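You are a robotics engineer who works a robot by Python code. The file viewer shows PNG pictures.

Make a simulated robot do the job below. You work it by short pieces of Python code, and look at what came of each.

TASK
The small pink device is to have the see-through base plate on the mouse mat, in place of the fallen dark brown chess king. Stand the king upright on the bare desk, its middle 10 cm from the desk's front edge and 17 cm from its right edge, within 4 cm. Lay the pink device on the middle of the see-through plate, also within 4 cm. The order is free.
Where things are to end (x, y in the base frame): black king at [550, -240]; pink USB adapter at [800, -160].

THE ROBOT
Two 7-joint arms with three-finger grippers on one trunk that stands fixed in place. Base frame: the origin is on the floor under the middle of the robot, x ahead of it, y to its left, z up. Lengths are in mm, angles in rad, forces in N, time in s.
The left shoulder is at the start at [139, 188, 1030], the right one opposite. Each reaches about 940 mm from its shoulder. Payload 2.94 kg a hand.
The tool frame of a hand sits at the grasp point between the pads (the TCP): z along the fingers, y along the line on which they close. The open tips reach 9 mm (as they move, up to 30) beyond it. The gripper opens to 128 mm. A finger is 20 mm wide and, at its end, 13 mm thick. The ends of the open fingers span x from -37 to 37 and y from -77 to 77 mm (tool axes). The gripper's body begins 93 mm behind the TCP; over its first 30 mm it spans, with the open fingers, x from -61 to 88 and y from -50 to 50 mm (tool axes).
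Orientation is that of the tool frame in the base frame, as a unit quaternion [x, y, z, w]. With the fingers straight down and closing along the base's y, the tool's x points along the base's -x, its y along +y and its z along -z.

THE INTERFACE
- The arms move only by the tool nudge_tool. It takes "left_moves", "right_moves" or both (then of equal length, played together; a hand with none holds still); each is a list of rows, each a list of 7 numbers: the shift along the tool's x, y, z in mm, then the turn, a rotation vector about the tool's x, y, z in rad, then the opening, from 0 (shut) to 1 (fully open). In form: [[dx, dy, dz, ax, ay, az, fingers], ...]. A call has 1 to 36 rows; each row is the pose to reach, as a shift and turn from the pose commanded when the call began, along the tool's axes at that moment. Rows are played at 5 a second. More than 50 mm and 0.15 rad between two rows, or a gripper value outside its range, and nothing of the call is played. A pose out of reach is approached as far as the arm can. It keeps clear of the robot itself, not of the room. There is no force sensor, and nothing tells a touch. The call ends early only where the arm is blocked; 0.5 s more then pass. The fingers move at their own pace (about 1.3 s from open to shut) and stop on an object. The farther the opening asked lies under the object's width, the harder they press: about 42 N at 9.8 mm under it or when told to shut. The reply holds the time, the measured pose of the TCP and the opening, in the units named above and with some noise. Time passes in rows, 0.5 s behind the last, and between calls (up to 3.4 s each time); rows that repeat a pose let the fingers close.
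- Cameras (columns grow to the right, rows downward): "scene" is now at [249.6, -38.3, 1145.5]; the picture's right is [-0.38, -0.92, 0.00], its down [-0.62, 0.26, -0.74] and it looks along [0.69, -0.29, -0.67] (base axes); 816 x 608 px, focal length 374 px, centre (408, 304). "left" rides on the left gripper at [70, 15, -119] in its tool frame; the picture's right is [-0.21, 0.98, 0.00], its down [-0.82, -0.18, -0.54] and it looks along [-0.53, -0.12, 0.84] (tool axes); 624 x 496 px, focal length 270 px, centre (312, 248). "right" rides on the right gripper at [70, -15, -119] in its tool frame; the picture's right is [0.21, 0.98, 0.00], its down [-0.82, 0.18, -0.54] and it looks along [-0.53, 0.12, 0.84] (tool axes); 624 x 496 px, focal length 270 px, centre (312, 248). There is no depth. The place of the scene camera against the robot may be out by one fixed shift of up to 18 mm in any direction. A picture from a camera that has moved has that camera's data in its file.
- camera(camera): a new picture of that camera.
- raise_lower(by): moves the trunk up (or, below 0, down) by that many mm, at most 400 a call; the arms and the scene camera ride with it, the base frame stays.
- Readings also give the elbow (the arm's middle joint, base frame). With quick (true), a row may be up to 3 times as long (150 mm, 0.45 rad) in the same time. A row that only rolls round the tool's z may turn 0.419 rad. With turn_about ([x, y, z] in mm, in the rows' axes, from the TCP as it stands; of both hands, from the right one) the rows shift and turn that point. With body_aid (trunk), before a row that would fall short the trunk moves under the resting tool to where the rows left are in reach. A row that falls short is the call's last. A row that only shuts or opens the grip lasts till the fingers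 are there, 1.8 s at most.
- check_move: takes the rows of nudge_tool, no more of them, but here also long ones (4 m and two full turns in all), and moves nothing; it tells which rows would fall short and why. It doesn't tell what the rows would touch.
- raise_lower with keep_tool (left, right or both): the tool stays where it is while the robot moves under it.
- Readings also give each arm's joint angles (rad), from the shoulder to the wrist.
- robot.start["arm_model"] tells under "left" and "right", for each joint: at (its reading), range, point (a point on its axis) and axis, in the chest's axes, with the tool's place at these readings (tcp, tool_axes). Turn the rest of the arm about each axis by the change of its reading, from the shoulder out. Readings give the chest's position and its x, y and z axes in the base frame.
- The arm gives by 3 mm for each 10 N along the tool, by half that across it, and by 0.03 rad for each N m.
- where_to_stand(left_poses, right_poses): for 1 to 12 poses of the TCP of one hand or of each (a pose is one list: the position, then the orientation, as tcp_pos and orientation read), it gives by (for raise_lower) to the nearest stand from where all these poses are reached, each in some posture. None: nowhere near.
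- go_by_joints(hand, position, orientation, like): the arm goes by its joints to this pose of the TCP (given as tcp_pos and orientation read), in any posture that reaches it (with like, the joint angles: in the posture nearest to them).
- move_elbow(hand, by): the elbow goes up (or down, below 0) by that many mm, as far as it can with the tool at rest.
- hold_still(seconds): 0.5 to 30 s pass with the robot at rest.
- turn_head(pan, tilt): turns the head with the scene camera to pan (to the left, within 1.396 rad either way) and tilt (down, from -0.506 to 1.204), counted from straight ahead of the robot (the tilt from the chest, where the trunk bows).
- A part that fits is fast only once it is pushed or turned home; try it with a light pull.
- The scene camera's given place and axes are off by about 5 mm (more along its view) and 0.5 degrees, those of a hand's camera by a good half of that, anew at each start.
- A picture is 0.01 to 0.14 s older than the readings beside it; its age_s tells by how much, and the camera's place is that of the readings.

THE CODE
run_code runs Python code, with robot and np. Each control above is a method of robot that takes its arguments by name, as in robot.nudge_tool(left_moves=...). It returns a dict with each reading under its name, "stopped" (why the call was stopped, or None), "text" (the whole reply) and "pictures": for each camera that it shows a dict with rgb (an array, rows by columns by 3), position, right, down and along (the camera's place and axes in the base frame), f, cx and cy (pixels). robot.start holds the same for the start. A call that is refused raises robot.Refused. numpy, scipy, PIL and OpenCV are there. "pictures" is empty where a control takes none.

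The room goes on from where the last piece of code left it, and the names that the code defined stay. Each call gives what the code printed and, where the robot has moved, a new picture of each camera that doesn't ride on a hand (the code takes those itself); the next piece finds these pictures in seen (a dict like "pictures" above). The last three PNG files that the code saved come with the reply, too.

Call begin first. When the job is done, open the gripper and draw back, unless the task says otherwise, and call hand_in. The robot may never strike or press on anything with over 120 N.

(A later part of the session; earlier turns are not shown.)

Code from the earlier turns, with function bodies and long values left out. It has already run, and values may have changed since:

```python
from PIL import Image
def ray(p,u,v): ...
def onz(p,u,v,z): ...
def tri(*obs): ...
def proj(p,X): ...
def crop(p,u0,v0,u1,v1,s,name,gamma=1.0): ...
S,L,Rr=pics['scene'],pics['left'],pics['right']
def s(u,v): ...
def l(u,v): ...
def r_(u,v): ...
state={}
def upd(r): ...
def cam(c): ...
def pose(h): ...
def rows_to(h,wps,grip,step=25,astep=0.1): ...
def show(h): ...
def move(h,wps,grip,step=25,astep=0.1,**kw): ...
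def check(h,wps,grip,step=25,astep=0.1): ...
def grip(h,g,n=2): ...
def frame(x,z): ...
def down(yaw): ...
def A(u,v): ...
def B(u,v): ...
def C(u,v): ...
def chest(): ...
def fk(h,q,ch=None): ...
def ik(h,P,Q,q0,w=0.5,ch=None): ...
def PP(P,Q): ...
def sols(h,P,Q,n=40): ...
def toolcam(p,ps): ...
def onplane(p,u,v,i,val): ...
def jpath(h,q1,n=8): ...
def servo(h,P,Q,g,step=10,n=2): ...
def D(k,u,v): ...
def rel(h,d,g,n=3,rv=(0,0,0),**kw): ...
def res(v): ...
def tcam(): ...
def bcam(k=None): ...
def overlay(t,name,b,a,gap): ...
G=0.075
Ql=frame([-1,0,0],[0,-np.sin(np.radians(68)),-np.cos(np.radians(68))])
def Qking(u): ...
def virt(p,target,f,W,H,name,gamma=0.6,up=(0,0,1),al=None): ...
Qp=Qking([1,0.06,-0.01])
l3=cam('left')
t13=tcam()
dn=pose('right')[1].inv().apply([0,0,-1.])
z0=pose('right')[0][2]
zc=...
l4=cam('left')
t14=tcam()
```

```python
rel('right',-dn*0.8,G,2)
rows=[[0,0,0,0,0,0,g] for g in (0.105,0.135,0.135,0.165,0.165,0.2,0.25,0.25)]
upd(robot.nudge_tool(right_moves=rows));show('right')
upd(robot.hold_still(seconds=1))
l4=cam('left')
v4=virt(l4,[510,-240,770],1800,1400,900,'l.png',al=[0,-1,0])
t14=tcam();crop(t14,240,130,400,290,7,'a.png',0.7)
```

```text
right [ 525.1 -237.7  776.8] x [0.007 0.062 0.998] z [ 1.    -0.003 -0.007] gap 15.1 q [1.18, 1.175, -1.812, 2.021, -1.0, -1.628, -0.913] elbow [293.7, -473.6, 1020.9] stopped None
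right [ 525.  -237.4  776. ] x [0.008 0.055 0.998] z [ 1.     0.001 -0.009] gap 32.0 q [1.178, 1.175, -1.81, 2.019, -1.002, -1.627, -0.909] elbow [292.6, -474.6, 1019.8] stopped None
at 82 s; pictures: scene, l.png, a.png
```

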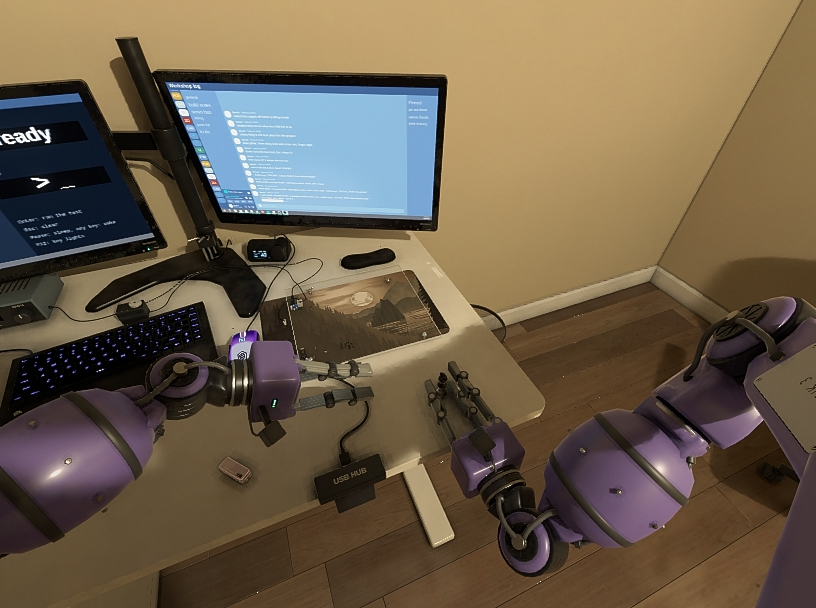

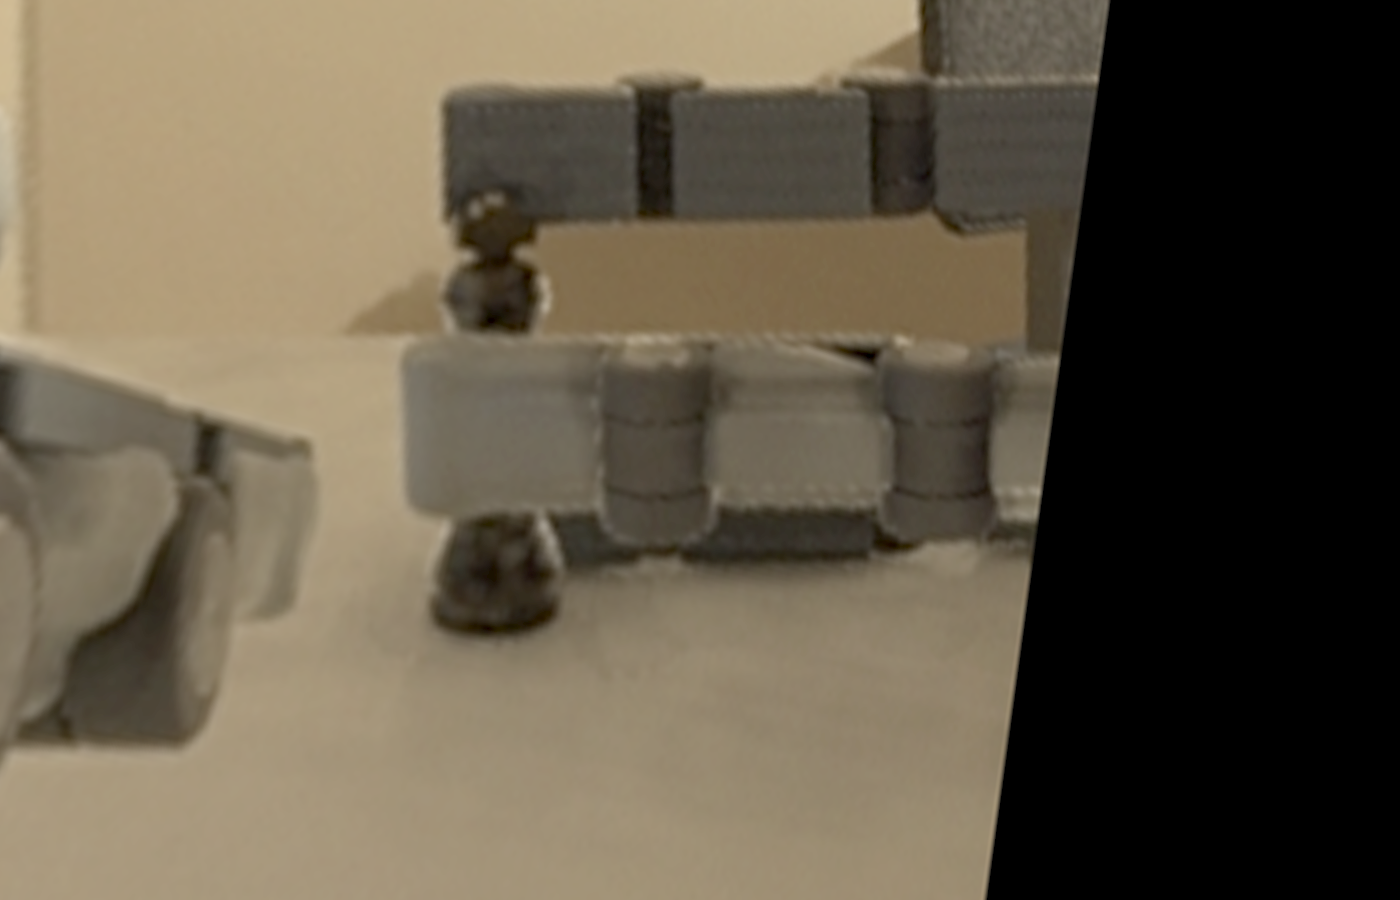

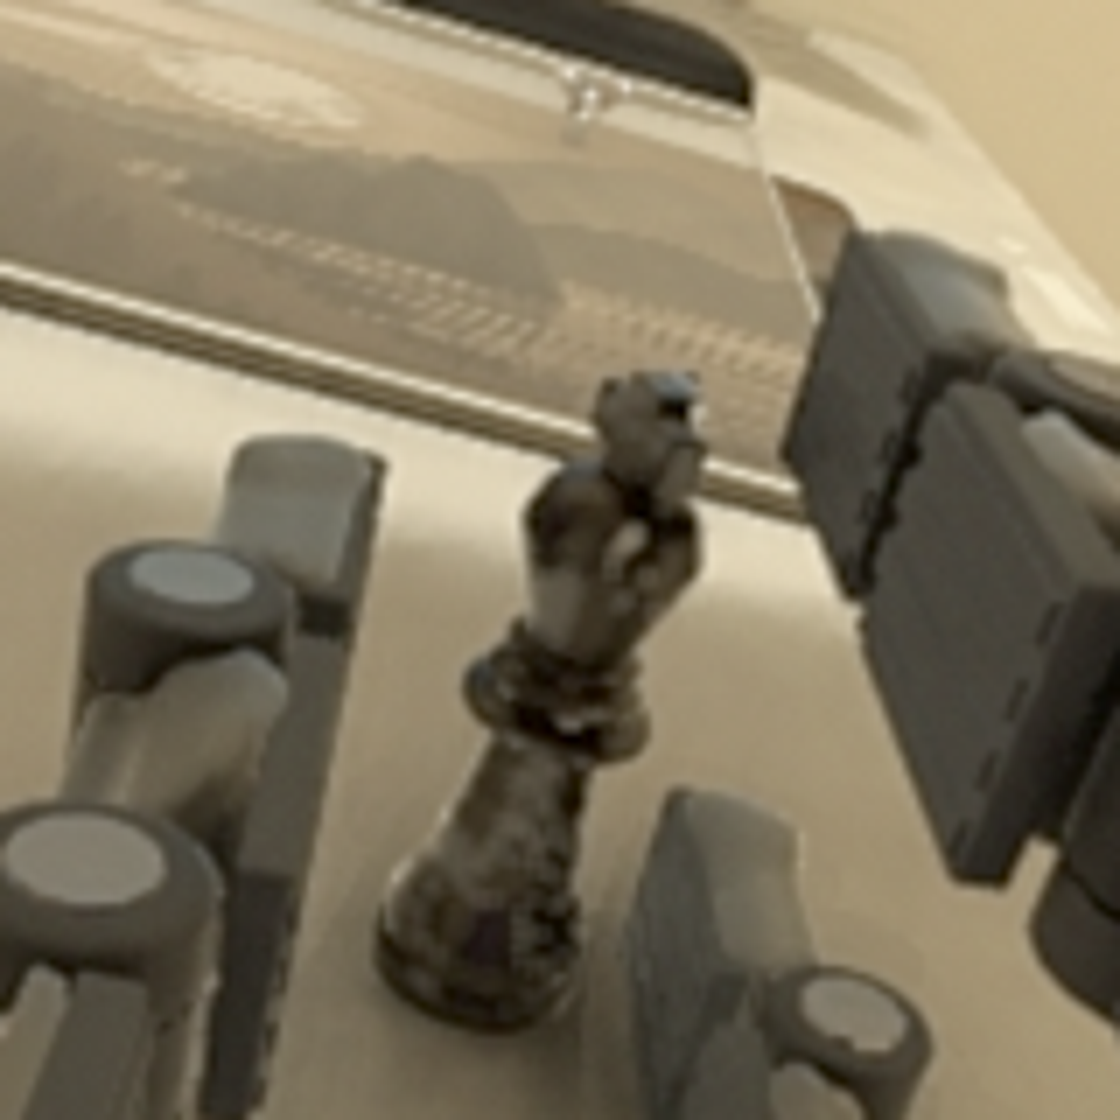

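```python
rel('right',-dn*3,0.3,2)
grip('right',0.5,3)
p,Q=pose('right')
move('right',[(p+[-25,0,12],Q),(p+[-25,0,60],Q),(p+[10,0,130],Q)],0.5,12)
l5=cam('left')
v5=virt(l5,[510,-240,770],1800,1400,900,'l.png',al=[0,-1,0])
move('left',[([590,0,950],frame([-1,0,0],[0,-0.7,-0.7])),([500,330,1100],down(0))],1.0,30,0.1)
```

```text
right [ 525.7 -240.4  778.3] x [0.008 0.055 0.998] z [ 1.     0.001 -0.009] gap 37.8 q [1.178, 1.182, -1.808, 2.026, -1.002, -1.623, -0.909] elbow [289.1, -475.5, 1022.4] stopped None
right [ 525.7 -240.4  778.4] x [0.008 0.057 0.998] z [ 1.     0.003 -0.009] gap 64.0 q [1.178, 1.182, -1.808, 2.026, -1.002, -1.623, -0.909] elbow [289.1, -475.5, 1022.4] stopped None
right [ 536.4 -238.3  909. ] x [0.011 0.057 0.998] z [ 1.     0.003 -0.011] gap 64.0 q [1.332, 1.428, -1.751, 2.382, -0.867, -1.573, -1.066] elbow [281.7, -509.1, 1112.3] stopped None
left [ 500.7  331.3 1101.3] x [-1.    -0.002  0.004] z [-0.004 -0.002 -1.   ] gap 127.9 q [1.894, 1.752, -1.005, 1.934, -1.237, 1.768, -2.435] elbow [232.3, 520.0, 1263.4] stopped None
at 92 s; pictures: scene, l.png
```

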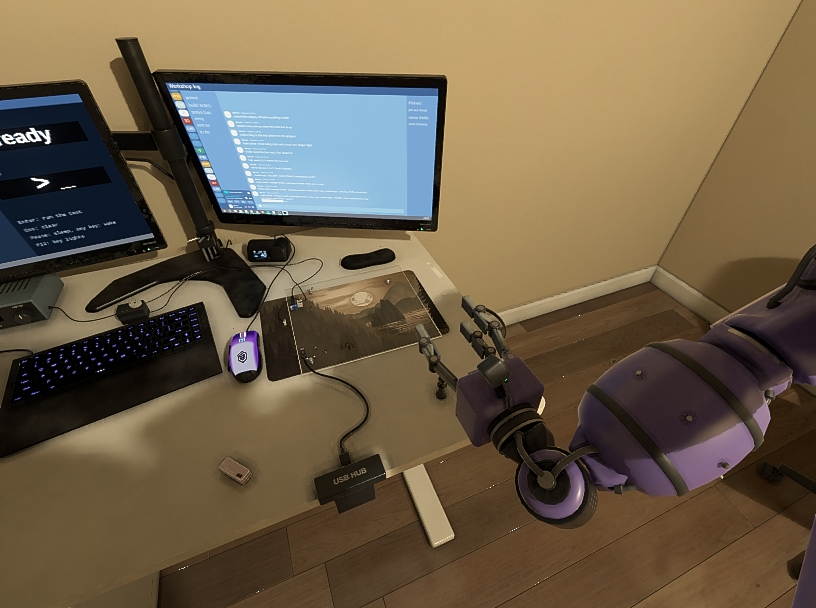

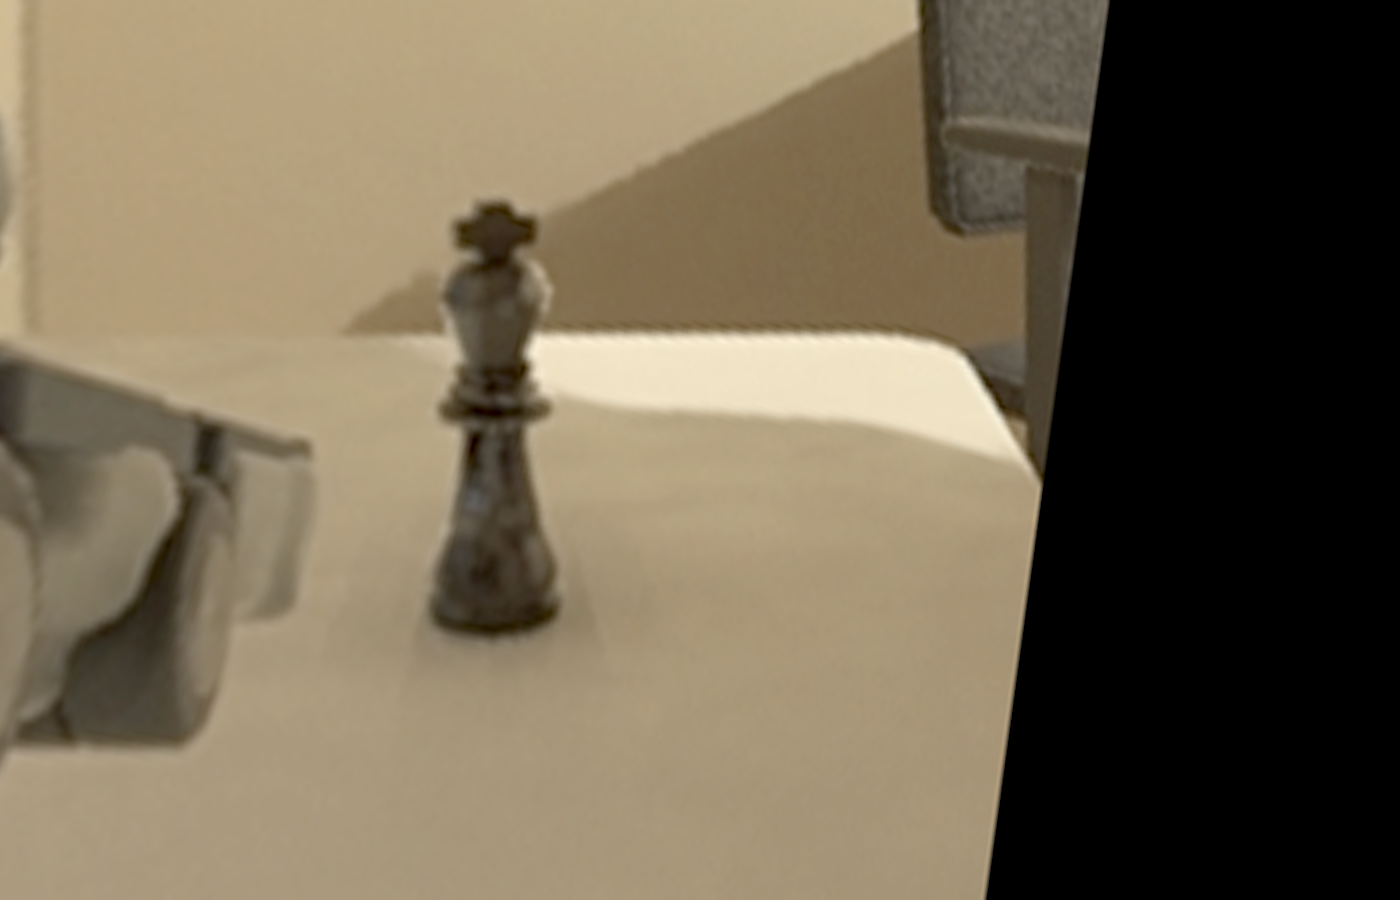

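```python
cs=[]
for (u,v),(us,vs) in zip([(400,172),(305,330),(622,605),(725,468)],[(520,545),(668,385),(335,195),(188,340)]):
    t=tri((L,280+u/12-.5,60+v/12-.5),(S,160+us/12-.5,410+vs/12-.5));print(t);cs.append(onz(L,280+u/12-.5,60+v/12-.5,753))
cs=np.array(cs);print(cs.round(1),cs.mean(0))
d=(cs[2]+cs[3]-cs[0]-cs[1])/2;print(np.linalg.norm(d),np.degrees(np.arctan2(d[1],d[0])),np.linalg.norm(cs[0]-cs[1]))
yaw=np.degrees(np.arctan2(d[1],d[0]))
q1,e=ik('right',np.array([600,-200,980]),down(yaw),np.array([1.6,1.1,-0.7,1.6,1.2,-1.8,0]));print(q1.round(2),e)
w=jpath('right',q1)
p0=pose('right')[0];Pe=np.array([600,-200,980]);w4=[]
for i,(p,Q) in enumerate(w):
    t=(i+1)/len(w);lin=p0+(Pe-p0)*t
    w4.append((0.6*lin+0.4*p+np.array([0,0,45*np.sin(np.pi*t)]),Q))
print(np.round([x[0] for x in w4]))
check('right',w4+[([530,95,860],down(yaw))],0.5,45,0.14)
```

```text
(array([510.3,  92.4, 755.7]), [0.1, 0.1])
(array([521.8,  79.7, 755.4]), [0.2, 0.2])
(array([554.5, 108.1, 755.8]), [0.5, 0.5])
(array([544.1, 121. , 754.9]), [0.2, 0.2])
[[510.4  92.3 753. ]
 [522.   79.4 753. ]
 [555.  107.7 753. ]
 [544.3 121.  753. ]] [532.91227853 100.11480624 753.        ]
43.94331120409633 40.377004115126454 17.340186470283008
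[ 1.54  1.12 -0.64  1.75  1.44 -1.91  0.2 ] 0.00044596444385834903
[ 583. -272.  904.] [ 0.98 -0.21 -0.08] [ 295. -500. 1107.] [ 350. -223.  923.]
[ 616. -302.  903.] [ 0.9  -0.39 -0.18] [ 309. -491. 1104.] [ 401. -208.  945.]
[ 636. -321.  902.] [ 0.79 -0.53 -0.32] [ 322. -481. 1103.] [ 449. -195.  977.]
[ 645. -326.  902.] [ 0.64 -0.59 -0.48] [ 335. -471. 1103.] [ 492. -185. 1017.]
[ 643. -315.  905.] [ 0.48 -0.57 -0.67] [ 347. -461. 1104.] [ 529. -179. 1063.]
[ 635. -287.  915.] [ 0.32 -0.45 -0.83] [ 358. -451. 1105.] [ 559. -180. 1114.]
[ 620. -246.  939.] [ 0.16 -0.25 -0.96] [ 369. -440. 1107.] [ 583. -186. 1166.]
[ 600. -200.  980.] [-0. -0. -1.] [ 379. -430. 1110.] [ 600. -200. 1218.]
[[ 560. -249.  930.]
 [ 578. -258.  949.]
 [ 591. -263.  964.]
 [ 599. -262.  972.]
 [ 603. -254.  975.]
 [ 604. -240.  975.]
 [ 603. -221.  975.]
 [ 600. -200.  980.]]
every row is in reach
at 92 s; pictures: scene
```

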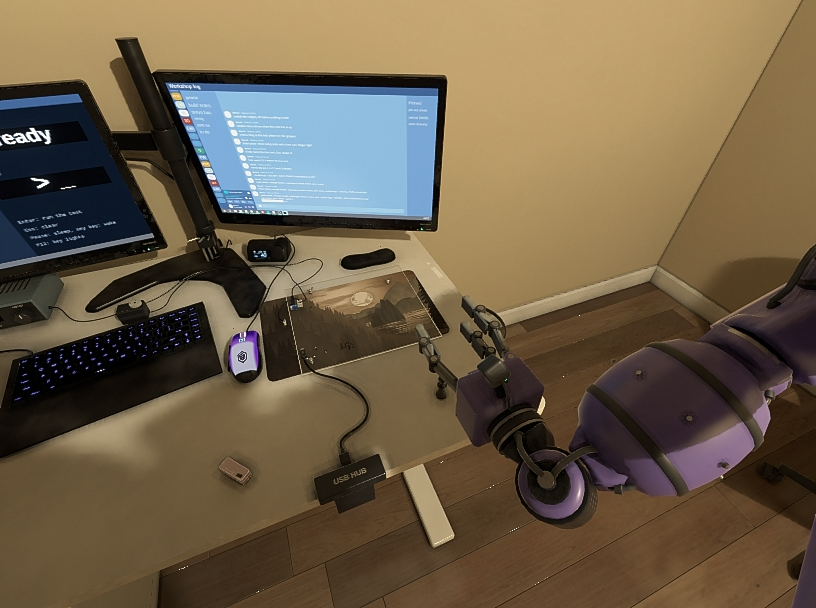

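```python
move('right',w4,0.4,30,0.12)
move('right',[([540,60,930],down(yaw)),([533,100,835],down(yaw))],0.4,25,0.12)
upd(robot.hold_still(seconds=0.5))
p1=bcam();ps_p1=pose('right')
crop(p1,240,130,400,290,7,'a.png',0.7)
```

```text
right [ 600.5 -200.2  981.8] x [-0.765 -0.645  0.006] z [-0.005 -0.004 -1.   ] gap 50.9 q [1.778, 1.267, -1.044, 1.756, 1.62, -1.67, 0.208] elbow [369.9, -441.9, 1184.1] stopped None
right [532.9  99.  832.7] x [-0.765 -0.645  0.001] z [-0.003  0.001 -1.   ] gap 50.9 q [1.787, 0.567, -1.262, 1.637, 1.33, -1.55, 0.747] elbow [463.3, -233.7, 1083.3] stopped None
at 101 s; pictures: scene, a.png
```

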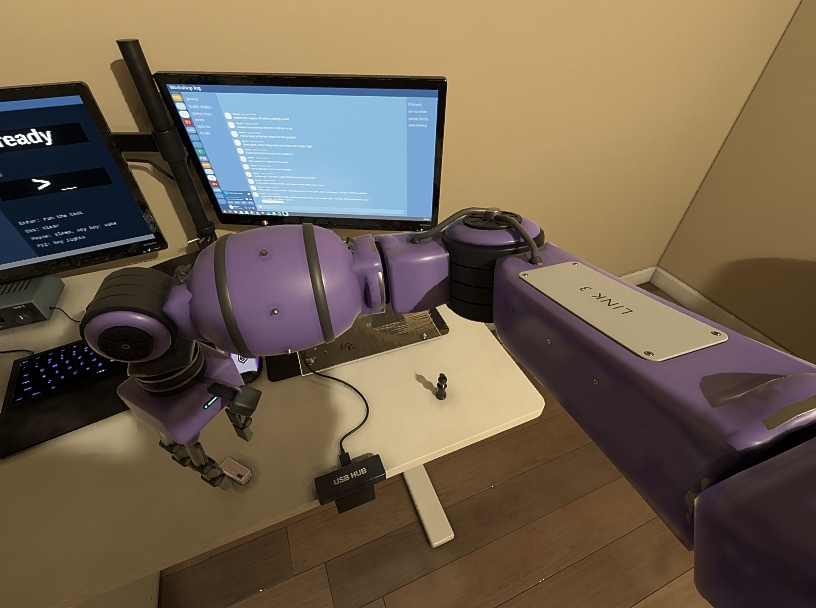

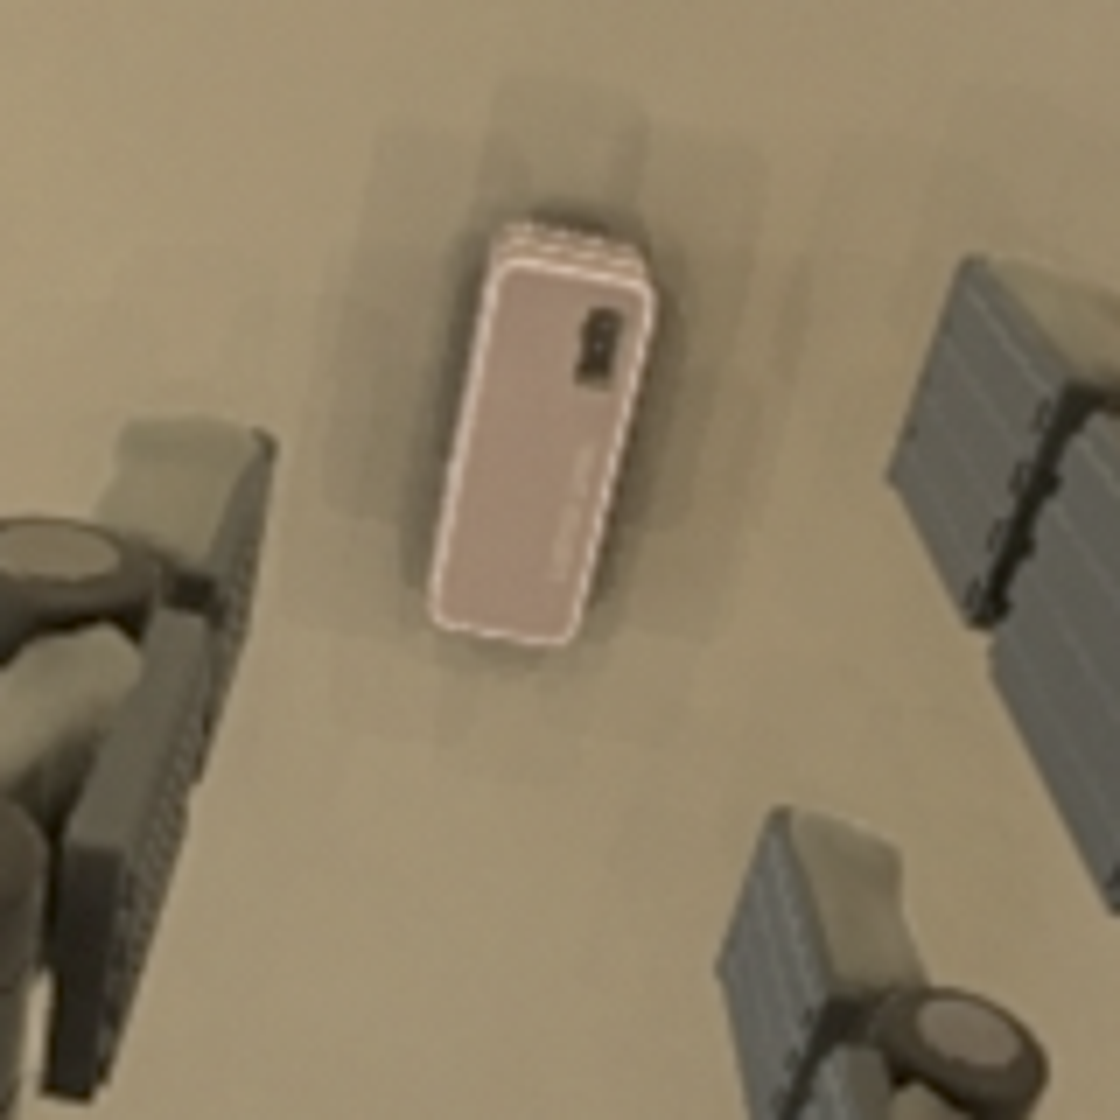

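```python
cs2=np.array([onz(*D(p1,u,v),755) for u,v in [(657,283),(492,257),(428,626),(573,648)]])
print(cs2.round(1),cs2.mean(0))
d=(cs2[2]+cs2[3]-cs2[0]-cs2[1])/2;yaw2=np.degrees(np.arctan2(d[1],d[0]));print(np.linalg.norm(d),yaw2,np.linalg.norm(cs2[0]-cs2[1]))
print([onz(*D(p1,u,v),740).round(1) for u,v in [(640,243),(505,222)]])
cp=cs2.mean(0)
servo('right',np.array([cp[0],cp[1],792]),down(yaw2),0.33,10,1)
p2=bcam();t2=tcam()
crop(p2,240,130,400,290,7,'a.png',0.7)
```

```text
[[514.8  97.7 755. ]
 [527.   84.8 755. ]
 [559.6 114.5 755. ]
 [547.8 127.3 755. ]] [537.29444011 106.07612507 755.        ]
44.273557149608976 42.143935871148294 17.805286114477795
[array([515.4,  97.1, 740. ]), array([526.1,  85.9, 740. ])]
right [537.9 106.9 791.6] x [-0.738 -0.675 -0.   ] z [ 0.003 -0.003 -1.   ] gap 42.2 q [1.756, 0.525, -1.314, 1.562, 1.285, -1.485, 0.682] elbow [455.9, -222.3, 1068.9] stopped None
right [538.  106.8 791.9] x [-0.74  -0.673 -0.002] z [ 0.005 -0.002 -1.   ] gap 42.2 q [1.756, 0.525, -1.314, 1.564, 1.285, -1.485, 0.684] elbow [455.9, -222.3, 1068.9] stopped None
at 103 s; pictures: scene, a.png
```

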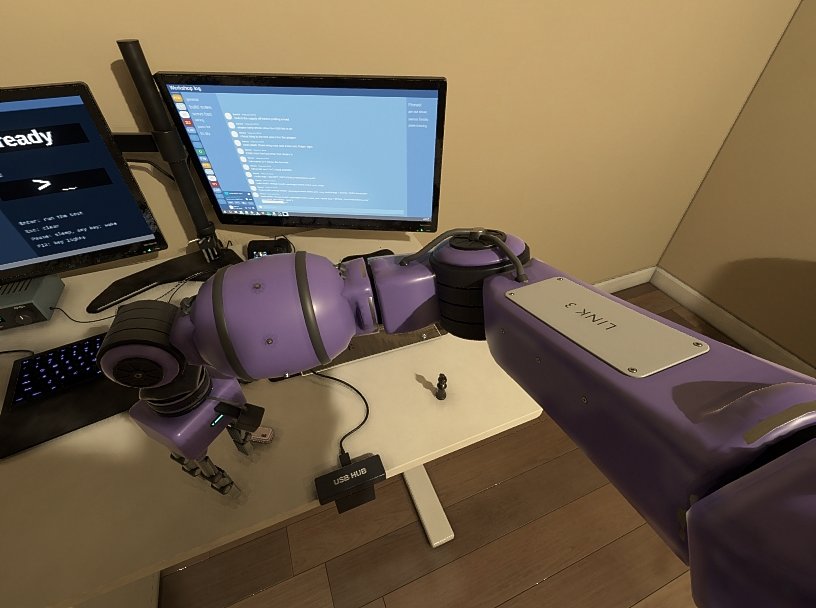

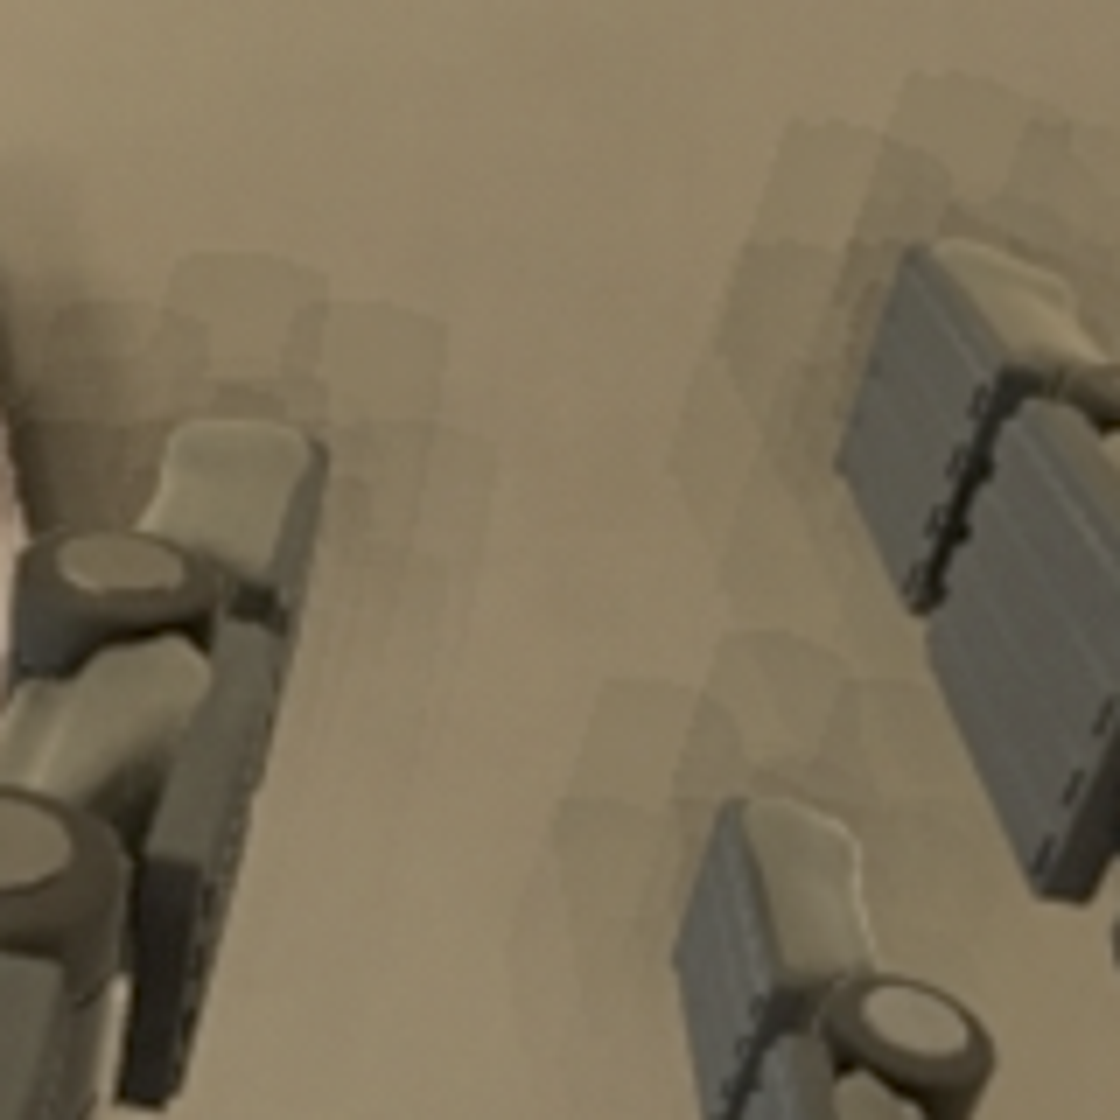

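```python
Image.fromarray(p2['rgb']).resize((1248,992),Image.LANCZOS).save('a.png')
p,Q=pose('right')
move('right',[(p+[0,0,60],Q)],0.33,12)
upd(robot.hold_still(seconds=1.5))
p3=bcam()
Image.fromarray(p3['rgb']).resize((1248,992),Image.LANCZOS).save('b.png')
```

```text
right [537.4 105.4 851.8] x [-0.74  -0.673 -0.002] z [ 0.005 -0.002 -1.   ] gap 42.2 q [1.82, 0.557, -1.248, 1.621, 1.353, -1.573, 0.709] elbow [464.7, -223.0, 1095.3] stopped None
at 106 s; pictures: scene, a.png, b.png
```

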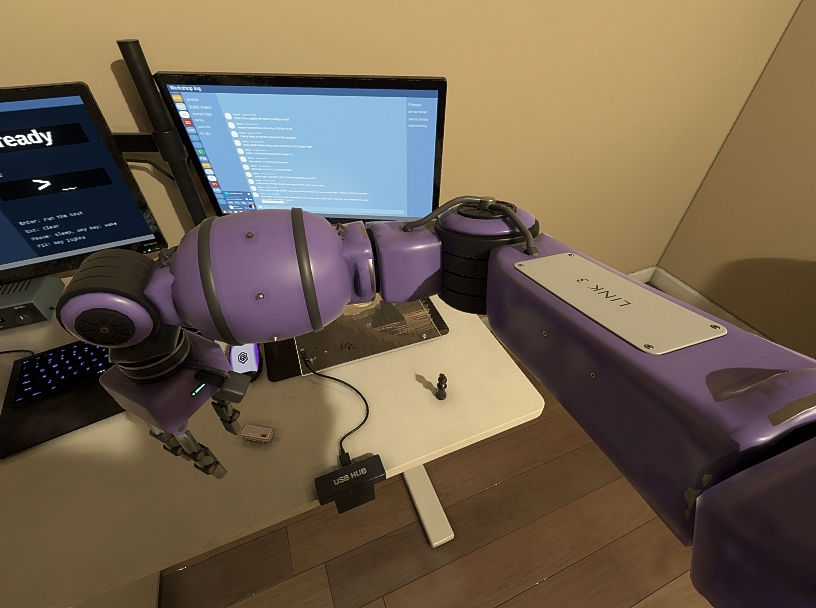

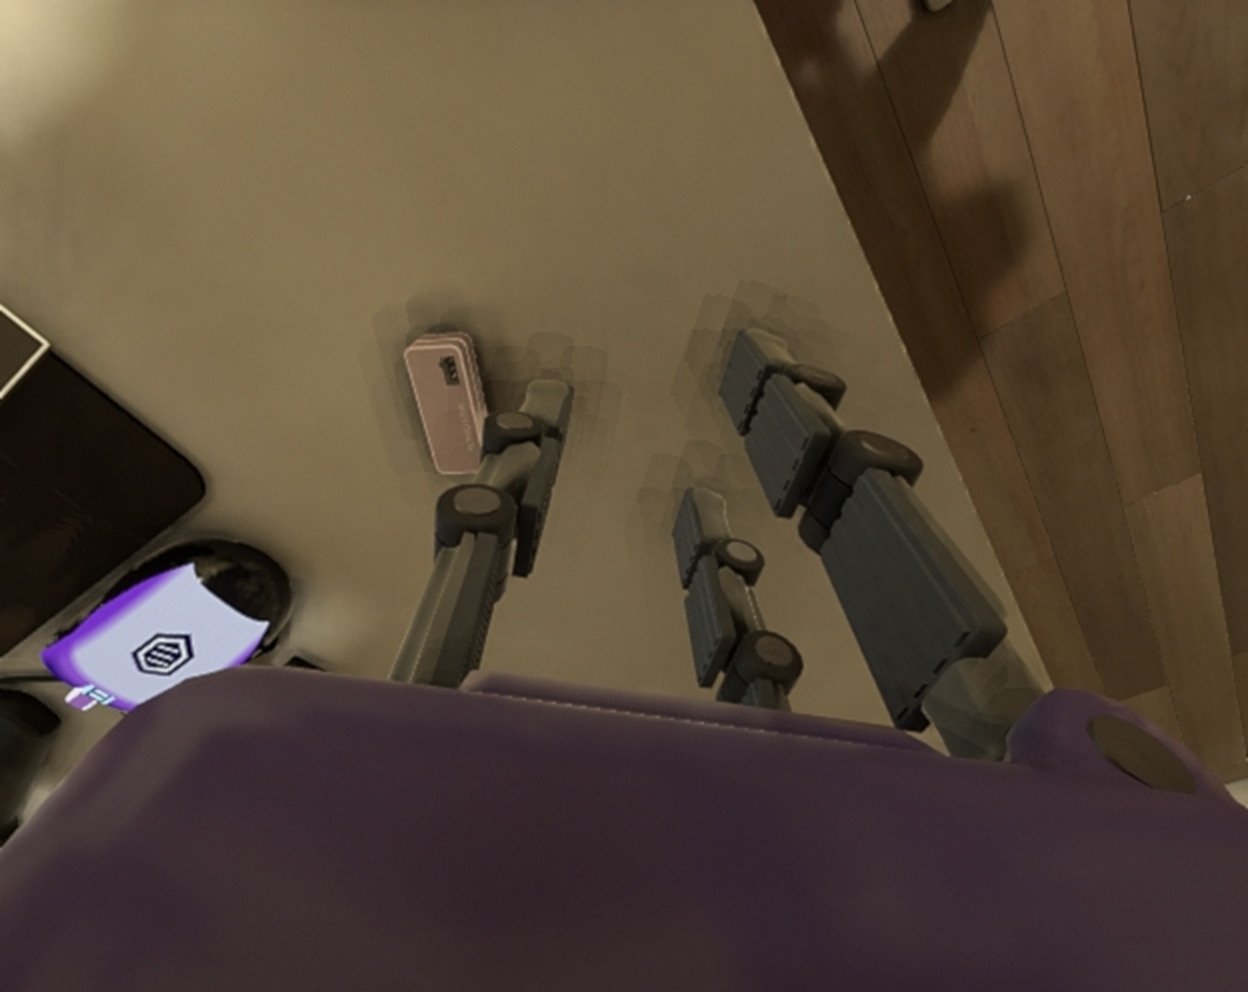

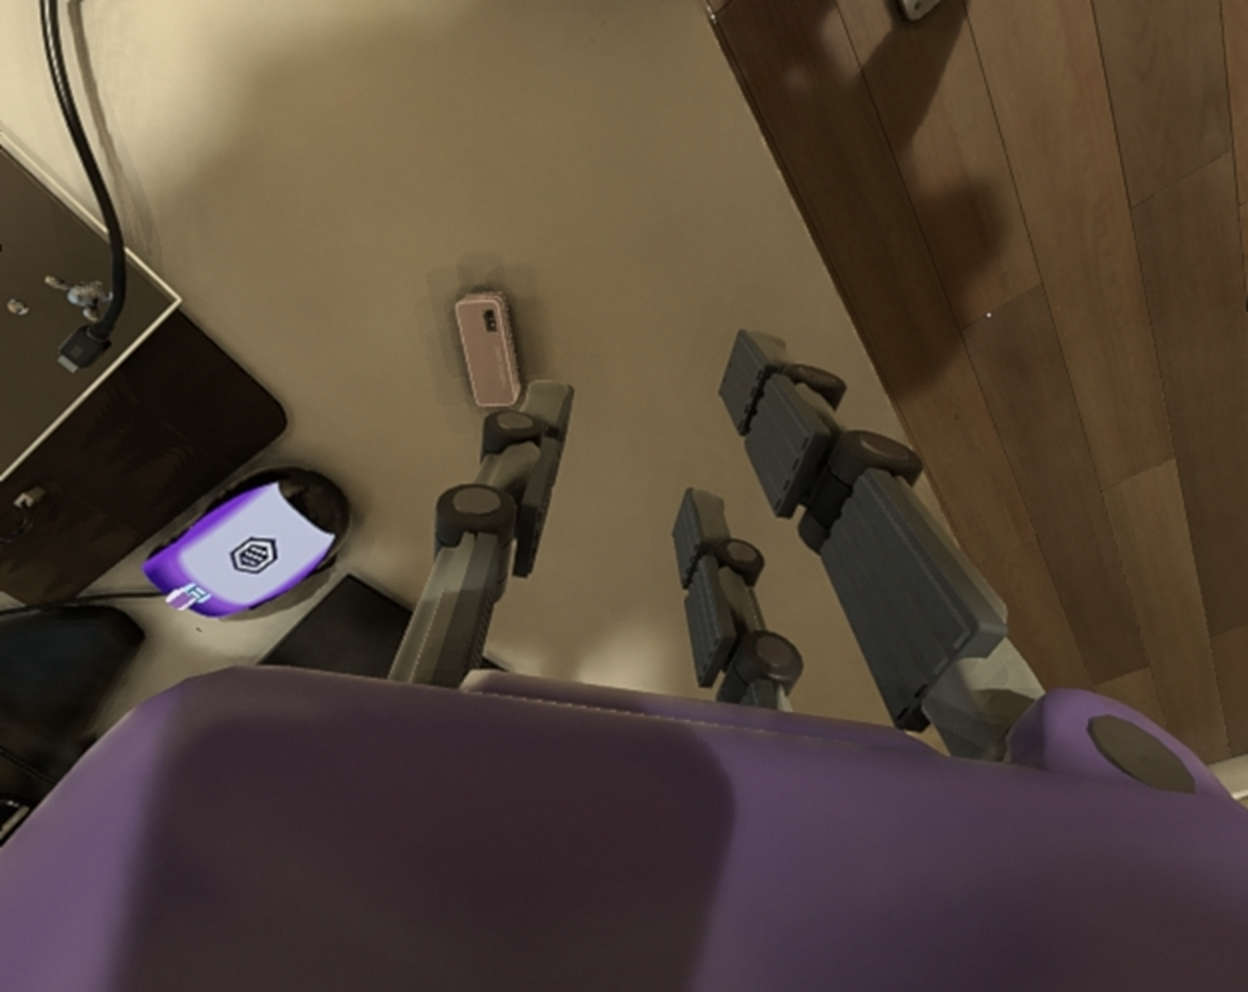

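```python
def rect(k,pts,z=755):
    cs=np.array([onz(k,u,v,z) for u,v in pts]);d=(cs[2]+cs[3]-cs[0]-cs[1])/2
    return cs.mean(0),np.degrees(np.arctan2(d[1],d[0])),np.linalg.norm(d)
h2=lambda P:[(u/2-.5,v/2-.5) for u,v in P]
print(rect(p2,h2([(463,342),(403,350),(436,475),(490,468)])))
cp,yaw2,ln=rect(p3,h2([(501,294),(454,301),(474,408),(520,403)]));print(cp,yaw2,ln)
move('right',[([cp[0],cp[1],840],down(yaw2))],0.36,15,0.08)
move('right',[([cp[0],cp[1],797],down(yaw2))],0.36,10,0.08)
upd(robot.hold_still(seconds=0.7))
p4=bcam()
crop(p4,240,130,400,290,7,'a.png',0.7)
```

```text
(array([586.4904876 ,  70.93180993, 755.        ]), np.float64(57.102328081967414), np.float64(43.70329371603428))
[588.08293594  68.97175436 755.        ] 56.94380574537548 45.64879876299946
right [588.7  69.4 840.5] x [-0.545 -0.838  0.004] z [-0.004 -0.002 -1.   ] gap 45.9 q [1.82, 0.613, -1.267, 1.497, 1.382, -1.518, 0.281] elbow [464.9, -244.8, 1101.9] stopped None
right [587.8  70.8 796.5] x [-0.546 -0.837 -0.   ] z [ 0.  0. -1.] gap 45.9 q [1.765, 0.583, -1.293, 1.457, 1.328, -1.466, 0.267] elbow [458.8, -237.9, 1079.1] stopped None
at 109 s; pictures: scene, a.png
```

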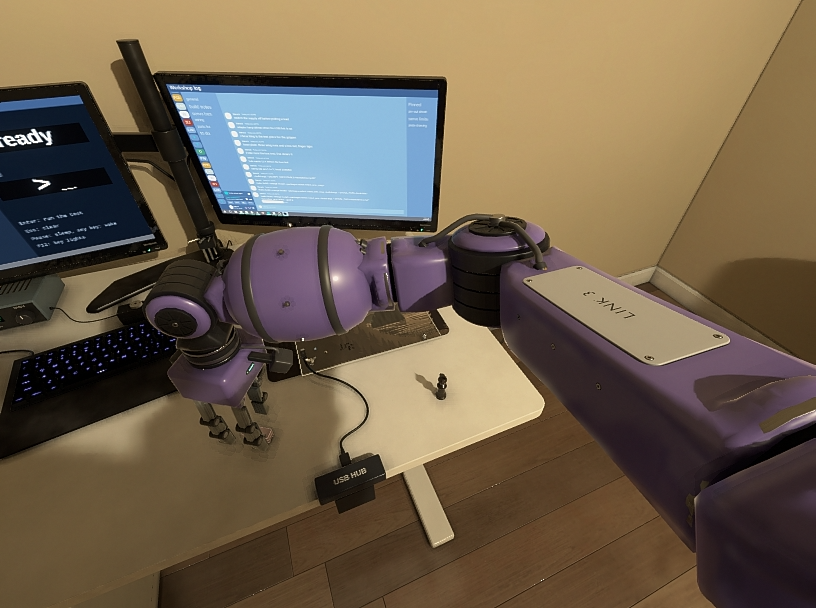

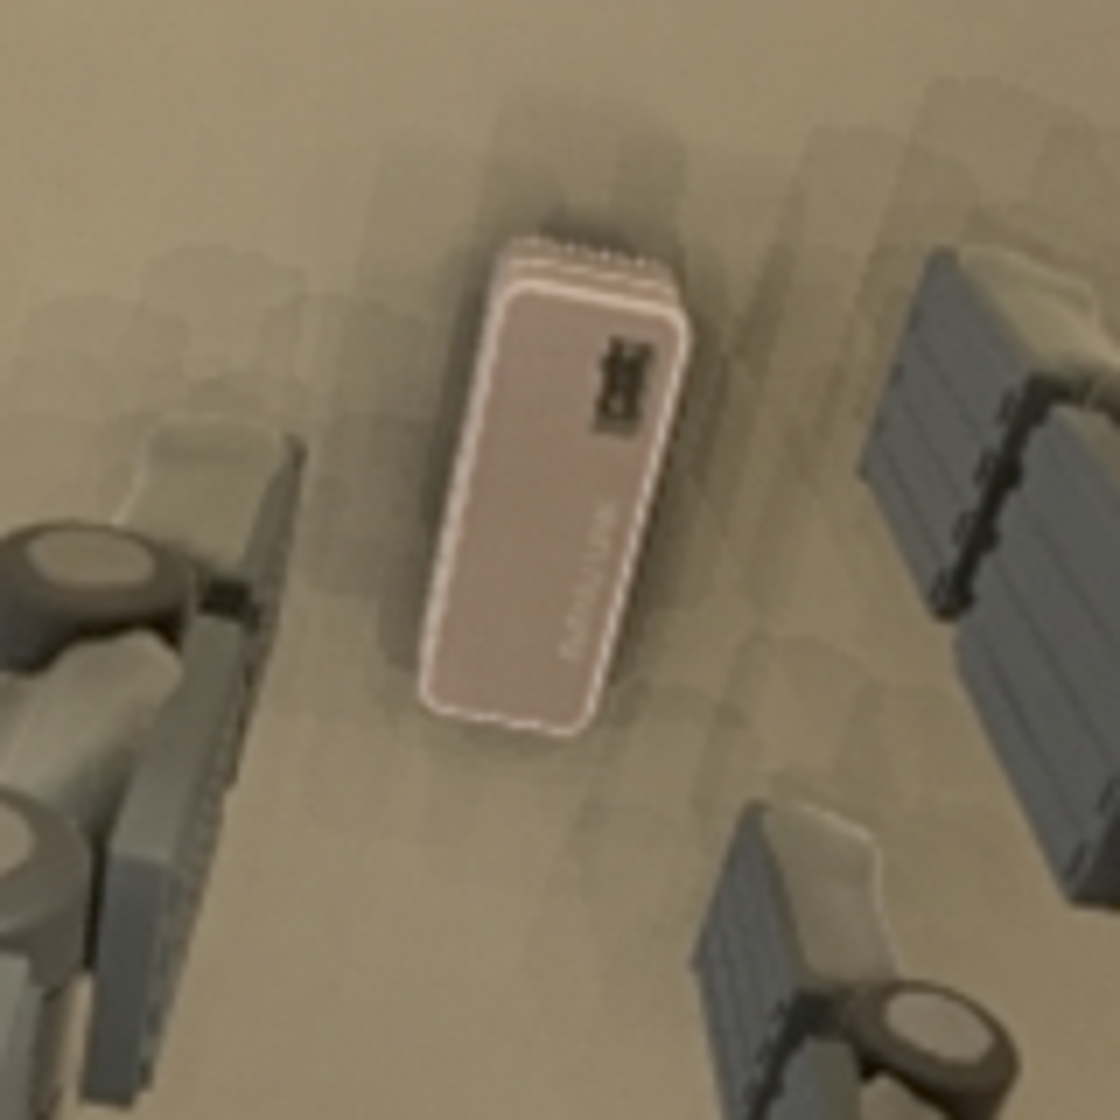

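```python
c7=lambda P:[(240+u/7-.5,130+v/7-.5) for u,v in P]
cp,yaw2,ln=rect(p4,c7([(692,312),(502,278),(417,710),(586,740)]));print(cp,yaw2,ln)
move('right',[([cp[0],cp[1],773.5],down(yaw2))],0.3,6,0.08)
upd(robot.hold_still(seconds=0.5))
p5=bcam();t5=tcam();show('right')
crop(p5,240,130,400,290,7,'a.png',0.7)
```

```text
[589.32319986  69.47508126 755.        ] 58.259554580848295 44.57385029423197
right [590.   69.4 773.1] x [-0.524 -0.852 -0.006] z [ 0.001  0.007 -1.   ] gap 38.1 q [1.733, 0.571, -1.307, 1.431, 1.3, -1.428, 0.223] elbow [457.3, -234.6, 1064.8] stopped None
right [590.1  69.4 773.5] x [-0.524 -0.852 -0.006] z [ 0.001  0.007 -1.   ] gap 38.1 q [1.733, 0.572, -1.306, 1.431, 1.3, -1.429, 0.223] elbow [457.3, -234.6, 1064.8] stopped None
at 111 s; pictures: scene, a.png
```

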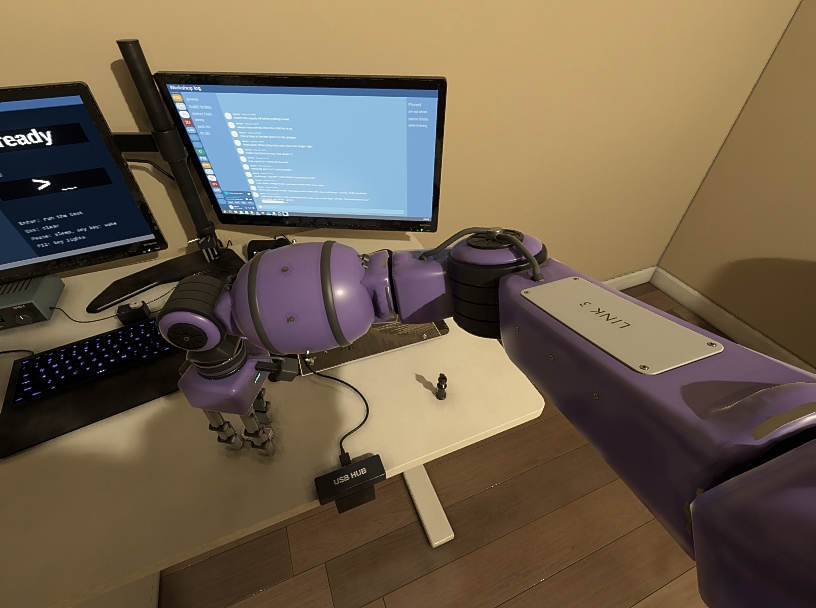

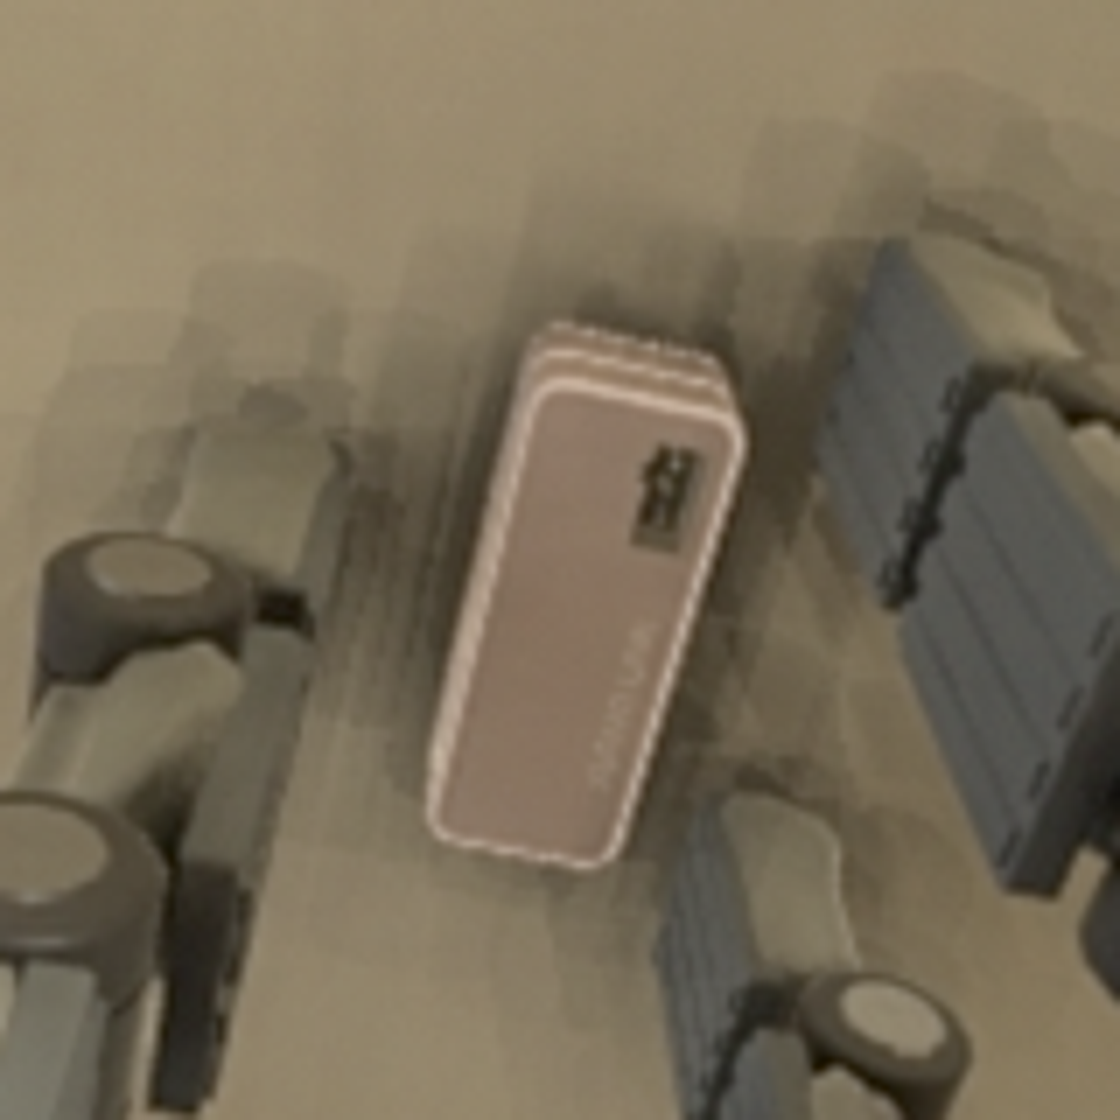

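```python
cs=np.array([onplane(t5,u,v,2,18.5) for u,v in c7([(748,415),(538,378),(426,838),(610,873)])]);print(cs.round(1),cs.mean(0))
m=cs.mean(0)
if abs(m[0])<3:
    rel('right',[m[0],min(m[1],2)*0.7,0],0.3,2)
    GP=0.085
    upd(robot.nudge_tool(right_moves=[[0,0,0,0,0,0,g] for g in (0.22,0.17,0.13,0.10,GP,GP,GP)]));show('right')
    zpick=pose('right')[0][2]
    t6=tcam();crop(t6,240,130,400,290,7,'a.png',0.7)
    if state['right_finger_gap']>14:
        rel('right',[0,0,-15],GP,5)
        t7=tcam();crop(t7,240,130,400,290,7,'b.png',0.7)
```

```text
[[ 22.    9.6  18.5]
 [ 21.4  -7.1  18.5]
 [-22.3  -7.5  18.5]
 [-22.4   9.6  18.5]] [-0.32586545  1.13451822 18.5       ]
right [589.9  69.  774. ] x [-0.524 -0.852 -0.006] z [ 0.001  0.007 -1.   ] gap 38.1 q [1.735, 0.569, -1.306, 1.428, 1.3, -1.429, 0.223] elbow [455.9, -237.1, 1063.8] stopped None
right [589.5  69.3 774.1] x [-0.524 -0.852 -0.006] z [ 0.001  0.007 -1.   ] gap 17.6 q [1.733, 0.569, -1.306, 1.428, 1.3, -1.429, 0.223] elbow [455.9, -237.1, 1063.8] stopped None
right [589.5  71.1 789.3] x [-0.524 -0.852 -0.006] z [ 0.001  0.007 -1.   ] gap 17.6 q [1.765, 0.585, -1.312, 1.452, 1.33, -1.44, 0.237] elbow [457.0, -238.9, 1077.7] stopped None
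at 115 s; pictures: scene, a.png, b.png
```

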